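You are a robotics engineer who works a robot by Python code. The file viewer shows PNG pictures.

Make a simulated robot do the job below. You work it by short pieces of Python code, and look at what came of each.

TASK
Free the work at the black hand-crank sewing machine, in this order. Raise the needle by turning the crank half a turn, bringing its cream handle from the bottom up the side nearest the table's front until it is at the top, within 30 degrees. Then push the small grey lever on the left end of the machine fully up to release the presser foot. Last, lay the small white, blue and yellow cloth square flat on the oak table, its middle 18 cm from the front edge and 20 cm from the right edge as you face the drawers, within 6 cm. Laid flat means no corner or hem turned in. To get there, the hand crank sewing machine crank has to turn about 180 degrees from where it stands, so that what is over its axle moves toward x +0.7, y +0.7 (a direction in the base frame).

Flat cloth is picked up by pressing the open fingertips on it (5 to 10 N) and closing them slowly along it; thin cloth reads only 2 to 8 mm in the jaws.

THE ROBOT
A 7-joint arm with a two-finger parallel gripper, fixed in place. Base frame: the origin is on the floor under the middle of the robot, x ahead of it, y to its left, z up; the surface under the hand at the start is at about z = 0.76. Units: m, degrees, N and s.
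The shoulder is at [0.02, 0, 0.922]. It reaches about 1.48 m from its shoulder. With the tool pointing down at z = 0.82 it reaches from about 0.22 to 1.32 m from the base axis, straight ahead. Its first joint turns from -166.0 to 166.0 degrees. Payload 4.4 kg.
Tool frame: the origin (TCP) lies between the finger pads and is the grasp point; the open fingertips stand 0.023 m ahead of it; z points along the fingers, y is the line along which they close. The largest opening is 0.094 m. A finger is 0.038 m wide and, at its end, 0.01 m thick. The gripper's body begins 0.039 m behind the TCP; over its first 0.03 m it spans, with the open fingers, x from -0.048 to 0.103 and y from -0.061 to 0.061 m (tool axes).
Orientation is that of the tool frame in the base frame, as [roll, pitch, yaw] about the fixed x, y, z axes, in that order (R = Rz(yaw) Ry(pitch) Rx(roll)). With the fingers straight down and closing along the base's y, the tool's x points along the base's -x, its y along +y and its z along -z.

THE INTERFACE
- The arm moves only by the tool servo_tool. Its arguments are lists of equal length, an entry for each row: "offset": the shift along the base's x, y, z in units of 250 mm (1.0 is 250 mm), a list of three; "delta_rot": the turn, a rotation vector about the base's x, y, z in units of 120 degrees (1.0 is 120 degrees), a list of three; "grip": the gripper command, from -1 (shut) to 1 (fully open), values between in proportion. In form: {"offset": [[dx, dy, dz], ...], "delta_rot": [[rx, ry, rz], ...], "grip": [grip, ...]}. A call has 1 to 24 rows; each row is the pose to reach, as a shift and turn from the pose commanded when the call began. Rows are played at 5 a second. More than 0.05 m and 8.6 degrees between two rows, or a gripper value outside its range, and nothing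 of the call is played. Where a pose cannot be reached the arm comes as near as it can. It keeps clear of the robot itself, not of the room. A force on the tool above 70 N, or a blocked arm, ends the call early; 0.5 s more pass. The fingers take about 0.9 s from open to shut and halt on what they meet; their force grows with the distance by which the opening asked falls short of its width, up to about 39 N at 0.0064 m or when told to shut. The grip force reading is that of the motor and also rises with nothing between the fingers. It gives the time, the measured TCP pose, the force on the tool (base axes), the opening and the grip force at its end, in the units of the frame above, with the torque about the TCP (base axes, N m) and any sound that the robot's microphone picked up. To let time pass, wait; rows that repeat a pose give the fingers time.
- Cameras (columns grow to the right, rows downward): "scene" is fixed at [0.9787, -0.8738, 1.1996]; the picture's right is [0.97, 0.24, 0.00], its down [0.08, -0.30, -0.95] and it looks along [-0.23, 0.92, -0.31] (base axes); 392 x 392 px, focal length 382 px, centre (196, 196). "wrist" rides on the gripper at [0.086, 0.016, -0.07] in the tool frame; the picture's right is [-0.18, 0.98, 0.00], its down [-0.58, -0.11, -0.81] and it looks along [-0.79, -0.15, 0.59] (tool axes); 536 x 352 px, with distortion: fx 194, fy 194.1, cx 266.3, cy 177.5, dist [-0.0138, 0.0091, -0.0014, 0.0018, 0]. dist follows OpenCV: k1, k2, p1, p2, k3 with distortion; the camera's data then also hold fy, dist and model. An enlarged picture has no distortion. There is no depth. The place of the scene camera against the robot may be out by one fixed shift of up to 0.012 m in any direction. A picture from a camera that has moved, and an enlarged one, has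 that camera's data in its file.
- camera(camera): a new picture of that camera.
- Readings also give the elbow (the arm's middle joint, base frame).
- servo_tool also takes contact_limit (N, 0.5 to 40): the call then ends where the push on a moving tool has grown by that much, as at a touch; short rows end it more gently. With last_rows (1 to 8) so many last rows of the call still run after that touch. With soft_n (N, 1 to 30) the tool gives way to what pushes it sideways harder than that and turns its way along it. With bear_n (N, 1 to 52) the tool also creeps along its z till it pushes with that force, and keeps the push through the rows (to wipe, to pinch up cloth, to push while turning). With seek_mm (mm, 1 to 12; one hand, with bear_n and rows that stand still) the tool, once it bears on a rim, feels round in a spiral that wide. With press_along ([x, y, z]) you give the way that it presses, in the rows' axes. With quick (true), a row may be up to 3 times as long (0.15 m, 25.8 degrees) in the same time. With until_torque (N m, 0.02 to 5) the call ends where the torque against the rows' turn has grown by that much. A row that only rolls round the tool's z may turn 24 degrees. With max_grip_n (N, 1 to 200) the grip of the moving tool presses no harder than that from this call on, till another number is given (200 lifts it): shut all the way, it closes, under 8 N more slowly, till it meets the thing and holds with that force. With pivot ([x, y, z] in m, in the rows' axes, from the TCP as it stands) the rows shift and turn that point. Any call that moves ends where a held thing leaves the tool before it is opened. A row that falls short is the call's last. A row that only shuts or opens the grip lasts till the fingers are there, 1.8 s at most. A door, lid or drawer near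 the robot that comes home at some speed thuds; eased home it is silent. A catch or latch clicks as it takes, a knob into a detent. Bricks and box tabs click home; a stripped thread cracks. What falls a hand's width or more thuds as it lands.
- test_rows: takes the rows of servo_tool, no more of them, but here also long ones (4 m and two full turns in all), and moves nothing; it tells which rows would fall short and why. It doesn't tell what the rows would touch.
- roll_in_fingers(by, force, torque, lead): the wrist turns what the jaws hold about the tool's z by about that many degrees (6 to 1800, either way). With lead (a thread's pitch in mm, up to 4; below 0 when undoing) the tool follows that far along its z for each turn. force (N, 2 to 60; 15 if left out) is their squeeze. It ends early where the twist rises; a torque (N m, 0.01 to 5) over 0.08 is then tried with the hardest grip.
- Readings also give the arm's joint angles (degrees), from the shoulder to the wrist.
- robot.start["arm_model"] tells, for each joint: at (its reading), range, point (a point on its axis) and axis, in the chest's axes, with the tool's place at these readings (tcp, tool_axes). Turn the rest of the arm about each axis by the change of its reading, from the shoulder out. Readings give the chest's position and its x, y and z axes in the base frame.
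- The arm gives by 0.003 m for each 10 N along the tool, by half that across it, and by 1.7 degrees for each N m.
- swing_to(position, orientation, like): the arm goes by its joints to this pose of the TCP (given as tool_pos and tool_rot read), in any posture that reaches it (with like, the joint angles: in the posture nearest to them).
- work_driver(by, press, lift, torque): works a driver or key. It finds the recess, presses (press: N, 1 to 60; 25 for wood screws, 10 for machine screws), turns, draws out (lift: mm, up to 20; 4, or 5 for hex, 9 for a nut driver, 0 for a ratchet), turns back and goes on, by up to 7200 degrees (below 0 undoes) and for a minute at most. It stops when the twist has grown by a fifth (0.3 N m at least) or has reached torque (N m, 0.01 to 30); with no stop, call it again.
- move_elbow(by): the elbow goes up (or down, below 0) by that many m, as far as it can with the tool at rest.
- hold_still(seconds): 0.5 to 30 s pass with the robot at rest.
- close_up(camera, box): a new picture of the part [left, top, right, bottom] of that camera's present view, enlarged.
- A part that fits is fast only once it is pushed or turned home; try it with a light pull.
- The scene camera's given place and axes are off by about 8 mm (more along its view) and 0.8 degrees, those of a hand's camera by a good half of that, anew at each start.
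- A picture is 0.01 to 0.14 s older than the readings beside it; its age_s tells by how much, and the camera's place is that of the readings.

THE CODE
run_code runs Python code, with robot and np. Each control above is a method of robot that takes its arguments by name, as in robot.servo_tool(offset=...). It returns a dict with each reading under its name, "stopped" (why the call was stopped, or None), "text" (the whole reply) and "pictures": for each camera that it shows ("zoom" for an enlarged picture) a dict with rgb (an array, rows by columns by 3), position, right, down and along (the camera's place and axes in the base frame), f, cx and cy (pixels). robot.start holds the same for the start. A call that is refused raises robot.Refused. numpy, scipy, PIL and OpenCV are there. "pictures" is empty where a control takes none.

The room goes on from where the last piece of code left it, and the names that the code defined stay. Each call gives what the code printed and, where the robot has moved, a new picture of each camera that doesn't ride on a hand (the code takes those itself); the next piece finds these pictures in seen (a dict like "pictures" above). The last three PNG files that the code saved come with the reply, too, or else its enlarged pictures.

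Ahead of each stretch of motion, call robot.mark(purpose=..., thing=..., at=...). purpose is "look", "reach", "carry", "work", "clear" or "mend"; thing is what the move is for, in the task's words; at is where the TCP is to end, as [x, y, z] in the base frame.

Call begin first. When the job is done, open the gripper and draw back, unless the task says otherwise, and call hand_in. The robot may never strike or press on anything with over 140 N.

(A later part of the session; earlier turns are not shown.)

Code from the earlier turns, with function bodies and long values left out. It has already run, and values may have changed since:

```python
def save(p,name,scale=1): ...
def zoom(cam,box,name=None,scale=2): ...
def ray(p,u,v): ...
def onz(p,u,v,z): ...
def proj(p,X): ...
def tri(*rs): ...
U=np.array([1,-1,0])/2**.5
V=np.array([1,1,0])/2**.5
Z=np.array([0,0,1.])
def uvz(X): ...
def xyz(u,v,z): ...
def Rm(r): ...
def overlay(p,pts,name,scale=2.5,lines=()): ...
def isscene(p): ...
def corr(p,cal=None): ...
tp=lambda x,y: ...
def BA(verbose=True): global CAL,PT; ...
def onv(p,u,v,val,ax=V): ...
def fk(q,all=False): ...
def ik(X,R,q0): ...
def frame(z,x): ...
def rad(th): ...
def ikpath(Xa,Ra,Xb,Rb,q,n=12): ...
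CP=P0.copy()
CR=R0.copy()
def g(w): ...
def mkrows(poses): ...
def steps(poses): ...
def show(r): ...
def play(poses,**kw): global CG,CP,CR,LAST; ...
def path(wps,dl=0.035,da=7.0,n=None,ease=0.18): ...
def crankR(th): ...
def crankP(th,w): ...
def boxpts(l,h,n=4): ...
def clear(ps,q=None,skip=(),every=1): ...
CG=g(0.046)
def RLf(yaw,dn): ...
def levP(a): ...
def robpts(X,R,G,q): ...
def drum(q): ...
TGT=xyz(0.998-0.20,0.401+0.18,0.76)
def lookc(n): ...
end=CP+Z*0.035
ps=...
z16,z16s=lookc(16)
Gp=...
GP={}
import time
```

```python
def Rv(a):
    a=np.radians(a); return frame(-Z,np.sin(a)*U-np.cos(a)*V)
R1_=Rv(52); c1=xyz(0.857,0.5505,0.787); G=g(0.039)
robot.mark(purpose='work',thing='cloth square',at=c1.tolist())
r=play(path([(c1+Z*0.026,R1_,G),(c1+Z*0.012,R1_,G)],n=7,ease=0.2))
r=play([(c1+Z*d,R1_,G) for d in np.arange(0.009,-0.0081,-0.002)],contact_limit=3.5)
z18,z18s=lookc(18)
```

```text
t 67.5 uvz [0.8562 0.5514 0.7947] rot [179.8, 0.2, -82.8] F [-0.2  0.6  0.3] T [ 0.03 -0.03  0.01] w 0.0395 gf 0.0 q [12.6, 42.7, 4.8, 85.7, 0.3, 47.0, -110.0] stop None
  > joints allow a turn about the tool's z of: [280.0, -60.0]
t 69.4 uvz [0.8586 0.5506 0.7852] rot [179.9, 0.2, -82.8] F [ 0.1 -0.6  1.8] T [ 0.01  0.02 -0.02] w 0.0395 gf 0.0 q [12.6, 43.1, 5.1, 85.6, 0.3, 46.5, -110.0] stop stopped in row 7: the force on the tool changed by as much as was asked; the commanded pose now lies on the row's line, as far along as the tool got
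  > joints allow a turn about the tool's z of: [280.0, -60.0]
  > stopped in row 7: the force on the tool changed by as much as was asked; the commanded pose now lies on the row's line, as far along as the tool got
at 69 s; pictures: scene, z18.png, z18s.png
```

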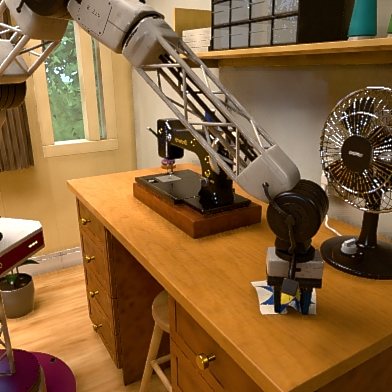

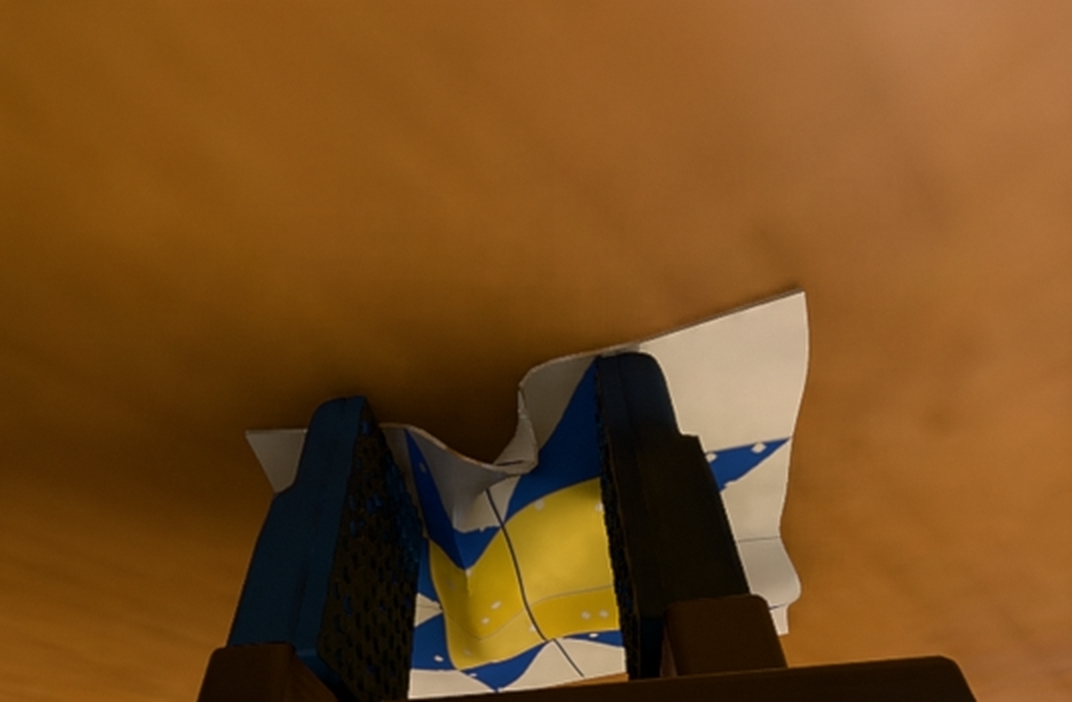

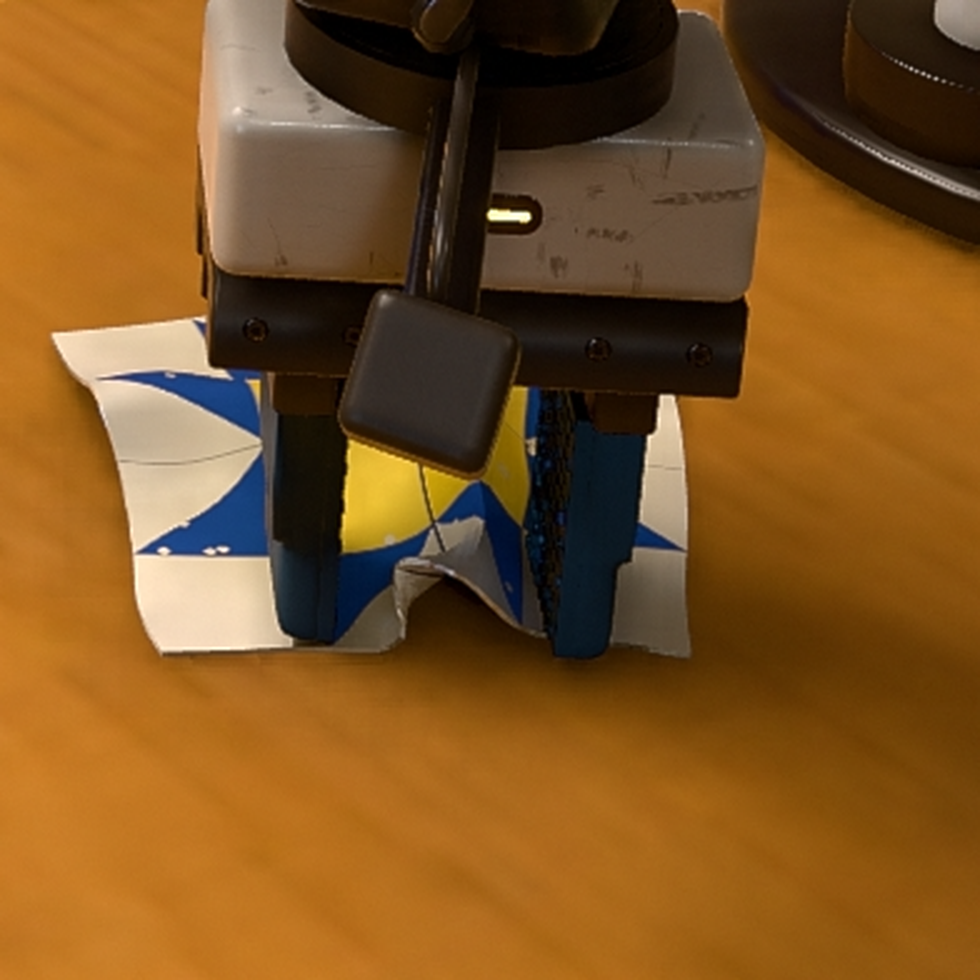

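```python
ps=[(CP,CR,g(0.0395))]*2+[(CP,CR,g(w)) for w in np.linspace(0.0395,0.069,6)[1:]]
r=play(ps,bear_n=3.5)
z19,z19s=lookc(19)
```

```text
t 72.2 uvz [0.8586 0.5499 0.7851] rot [-180.0, 0.2, -82.8] F [ 0.  -1.   2.7] T [-0.    0.01  0.02] w 0.0682 gf 0.1 q [12.6, 43.0, 5.2, 85.6, 0.2, 46.2, -110.0] stop None
  > mean force: [-0.11, 0.19, 3.25]
  > joints allow a turn about the tool's z of: [280.0, -60.0]
at 72 s; pictures: scene, z19.png, z19s.png
```

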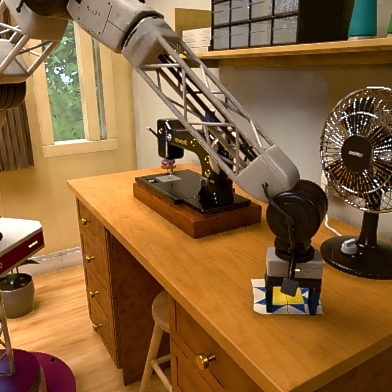

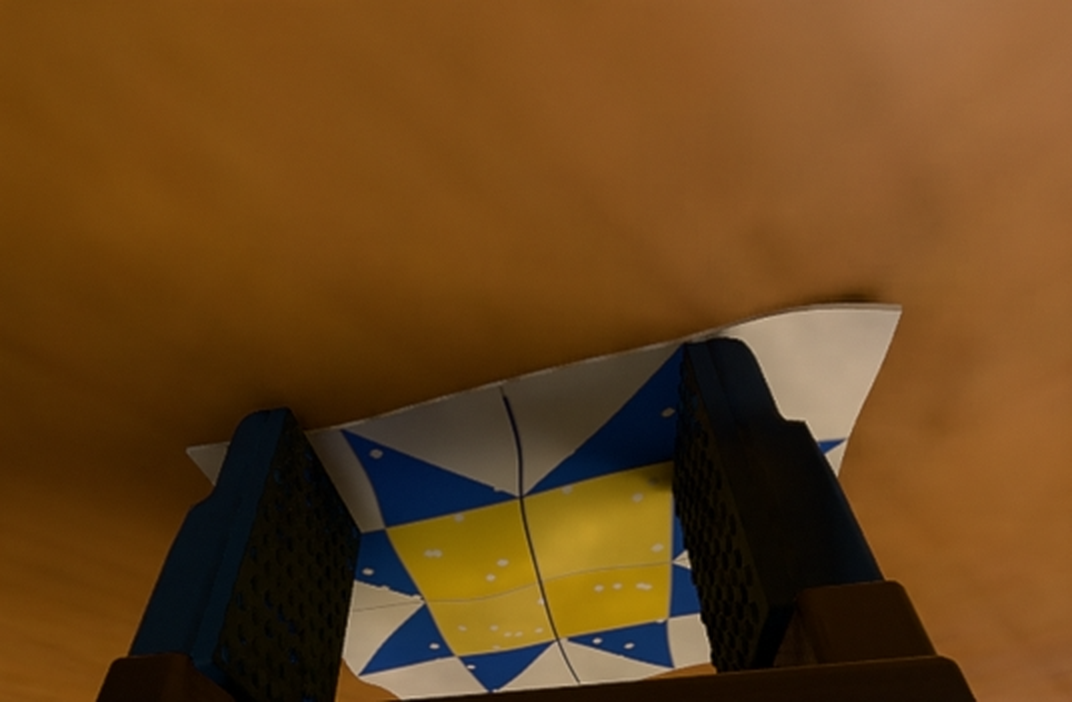

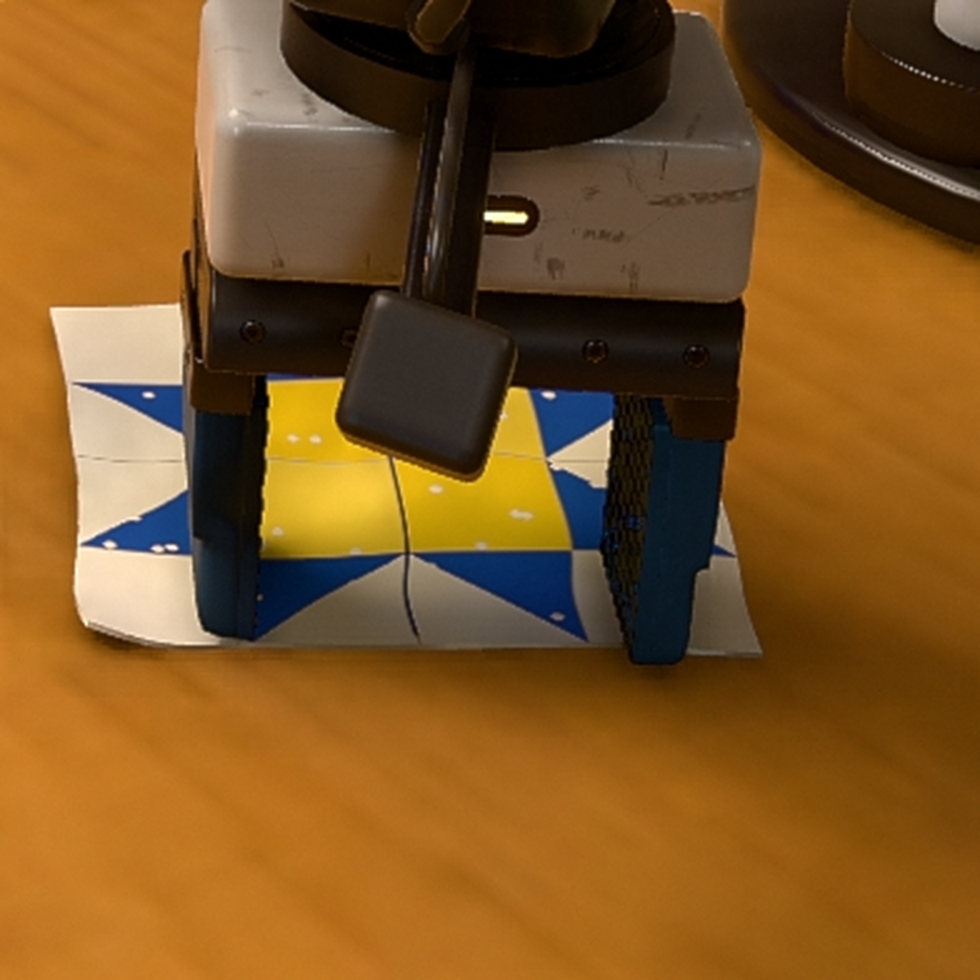

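```python
m=uvz(onz(corr(z19),538/2,582/2,0.763)); print('middle',m,'from right',0.998-m[0],'from front',m[1]-0.401,'off',np.linalg.norm((m-uvz(TGT))[:2]))
assert np.linalg.norm((m-uvz(TGT))[:2])<0.04
end=xyz(0.80,0.48,0.99)
robot.mark(purpose='clear',thing='cloth square',at=end.tolist())
ps=path([(CP+Z*0.04,CR,CG),(end,CR,1)],n=12,ease=0.35); print(steps(ps))
r=play(ps)
z20=zoom('scene',[235,245,335,345],'z20.png',2.5)
z21=zoom('scene',[120,95,270,245],'z21.png',2.5)
W20=robot.camera(camera='wrist')['pictures']['wrist'];save(W20,'w20.png',2)
```

```text
middle [0.8209 0.5747 0.763 ] from right 0.17713730147157736 from front 0.17368069731587332 off 0.02371996143367769
(np.float64(0.03086480735495619), np.float64(1.1875938792965714e-14))
t 74.9 uvz [0.7998 0.4789 0.9883] rot [-179.9, 0.2, -82.8] F [-0.6 -0.4  0.4] T [ 0.01 -0.01 -0.01] w 0.0936 gf 0.1 q [14.4, 27.5, 3.9, 93.7, 0.3, 54.8, -111.7] stop None
  > joints allow a turn about the tool's z of: [280.0, -60.0]
at 75 s; pictures: scene, z20.png, z21.png, w20.png
```

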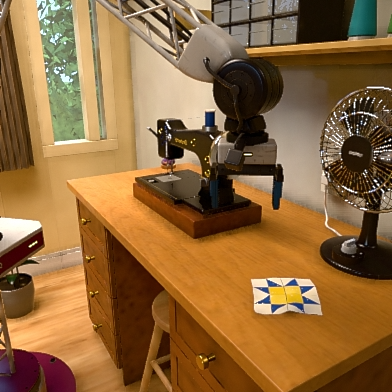

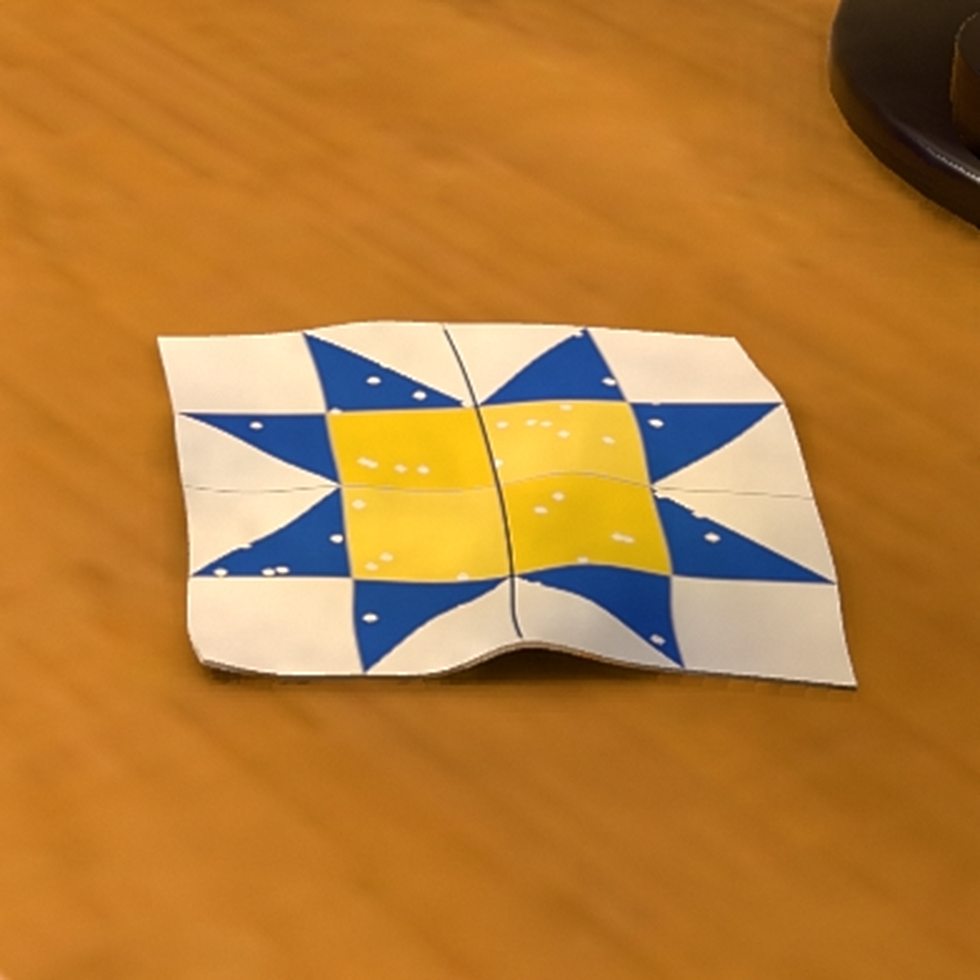

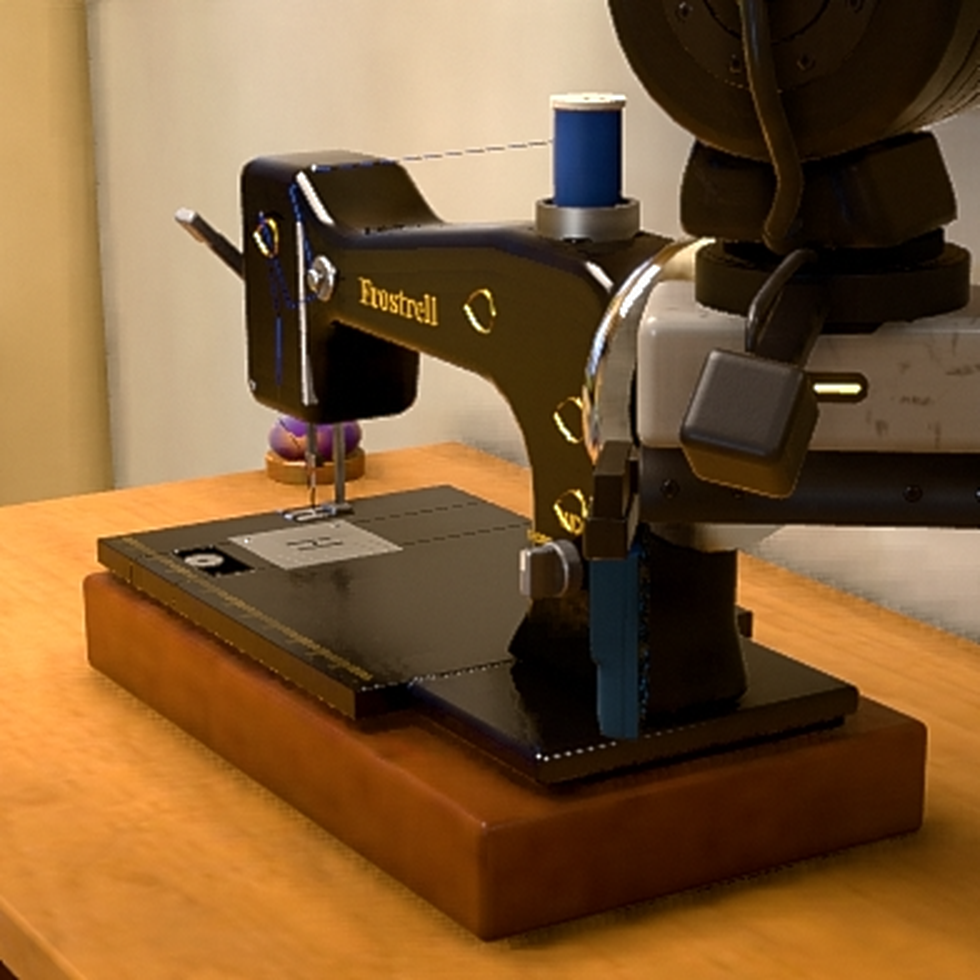

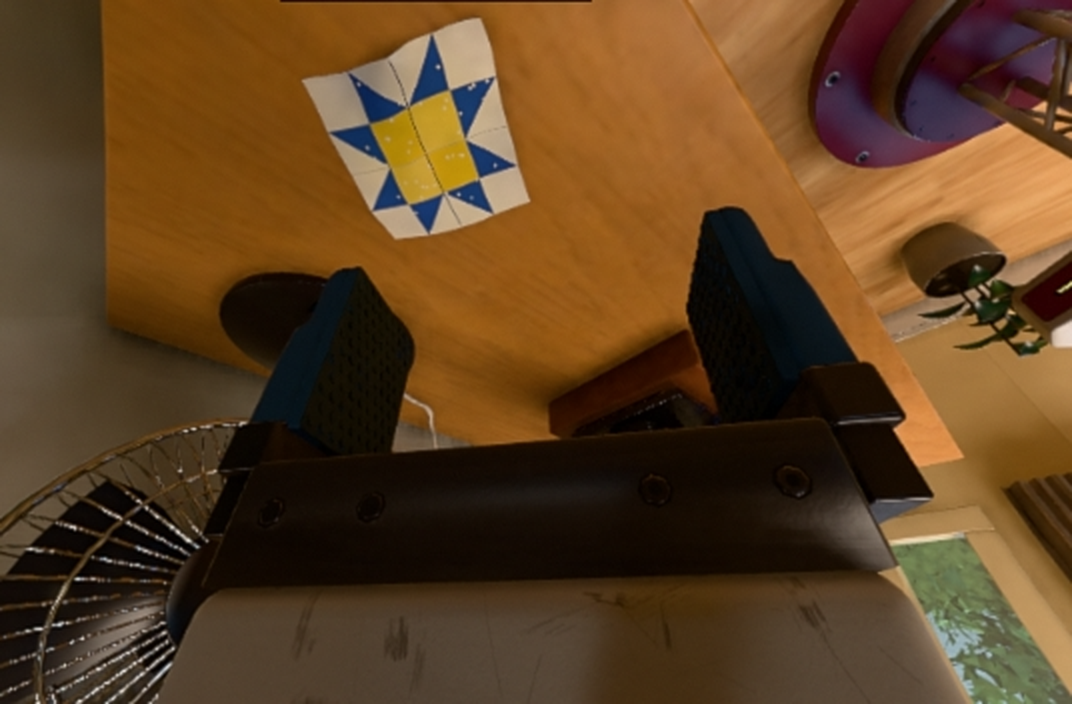

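```python
p=corr(W20); f=lambda a,b:uvz(onz(p,a/2,b/2,0.761))
cs=np.array([f(303,80),f(481,18),f(529,202),f(395,239)]); m=cs.mean(0)
print('sides',np.linalg.norm(cs-np.roll(cs,1,0),axis=1))
print('from right',f(102,20)[0]-m[0],f(106,250)[0]-m[0],'from front',m[1]-f(690,2)[1],m[1]-f(800,187)[1])
print('crease',tri(ray(p,388/2,57/2),ray(corr(z20),524/2.5,642/2.5)))
z22=zoom('scene',[195,115,265,185],'z22.png',2)
```

```text
sides [0.1264 0.1231 0.1215 0.1271]
from right 0.17958331163937324 0.17931954073707534 from front 0.1725818583428924 0.17263282269574615
crease (array([ 0.9908, -0.2342,  0.7703]), [0.0003478142527339476, 0.00034781425273407043])
at 75 s; pictures: z22.png
```

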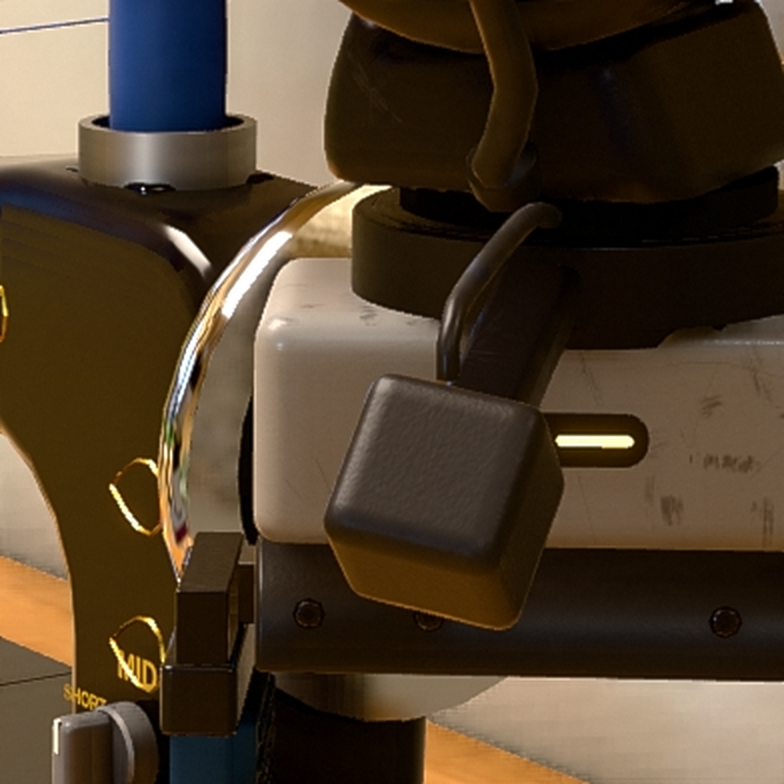

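Request:
hand_in()

```text
Handed in.
```

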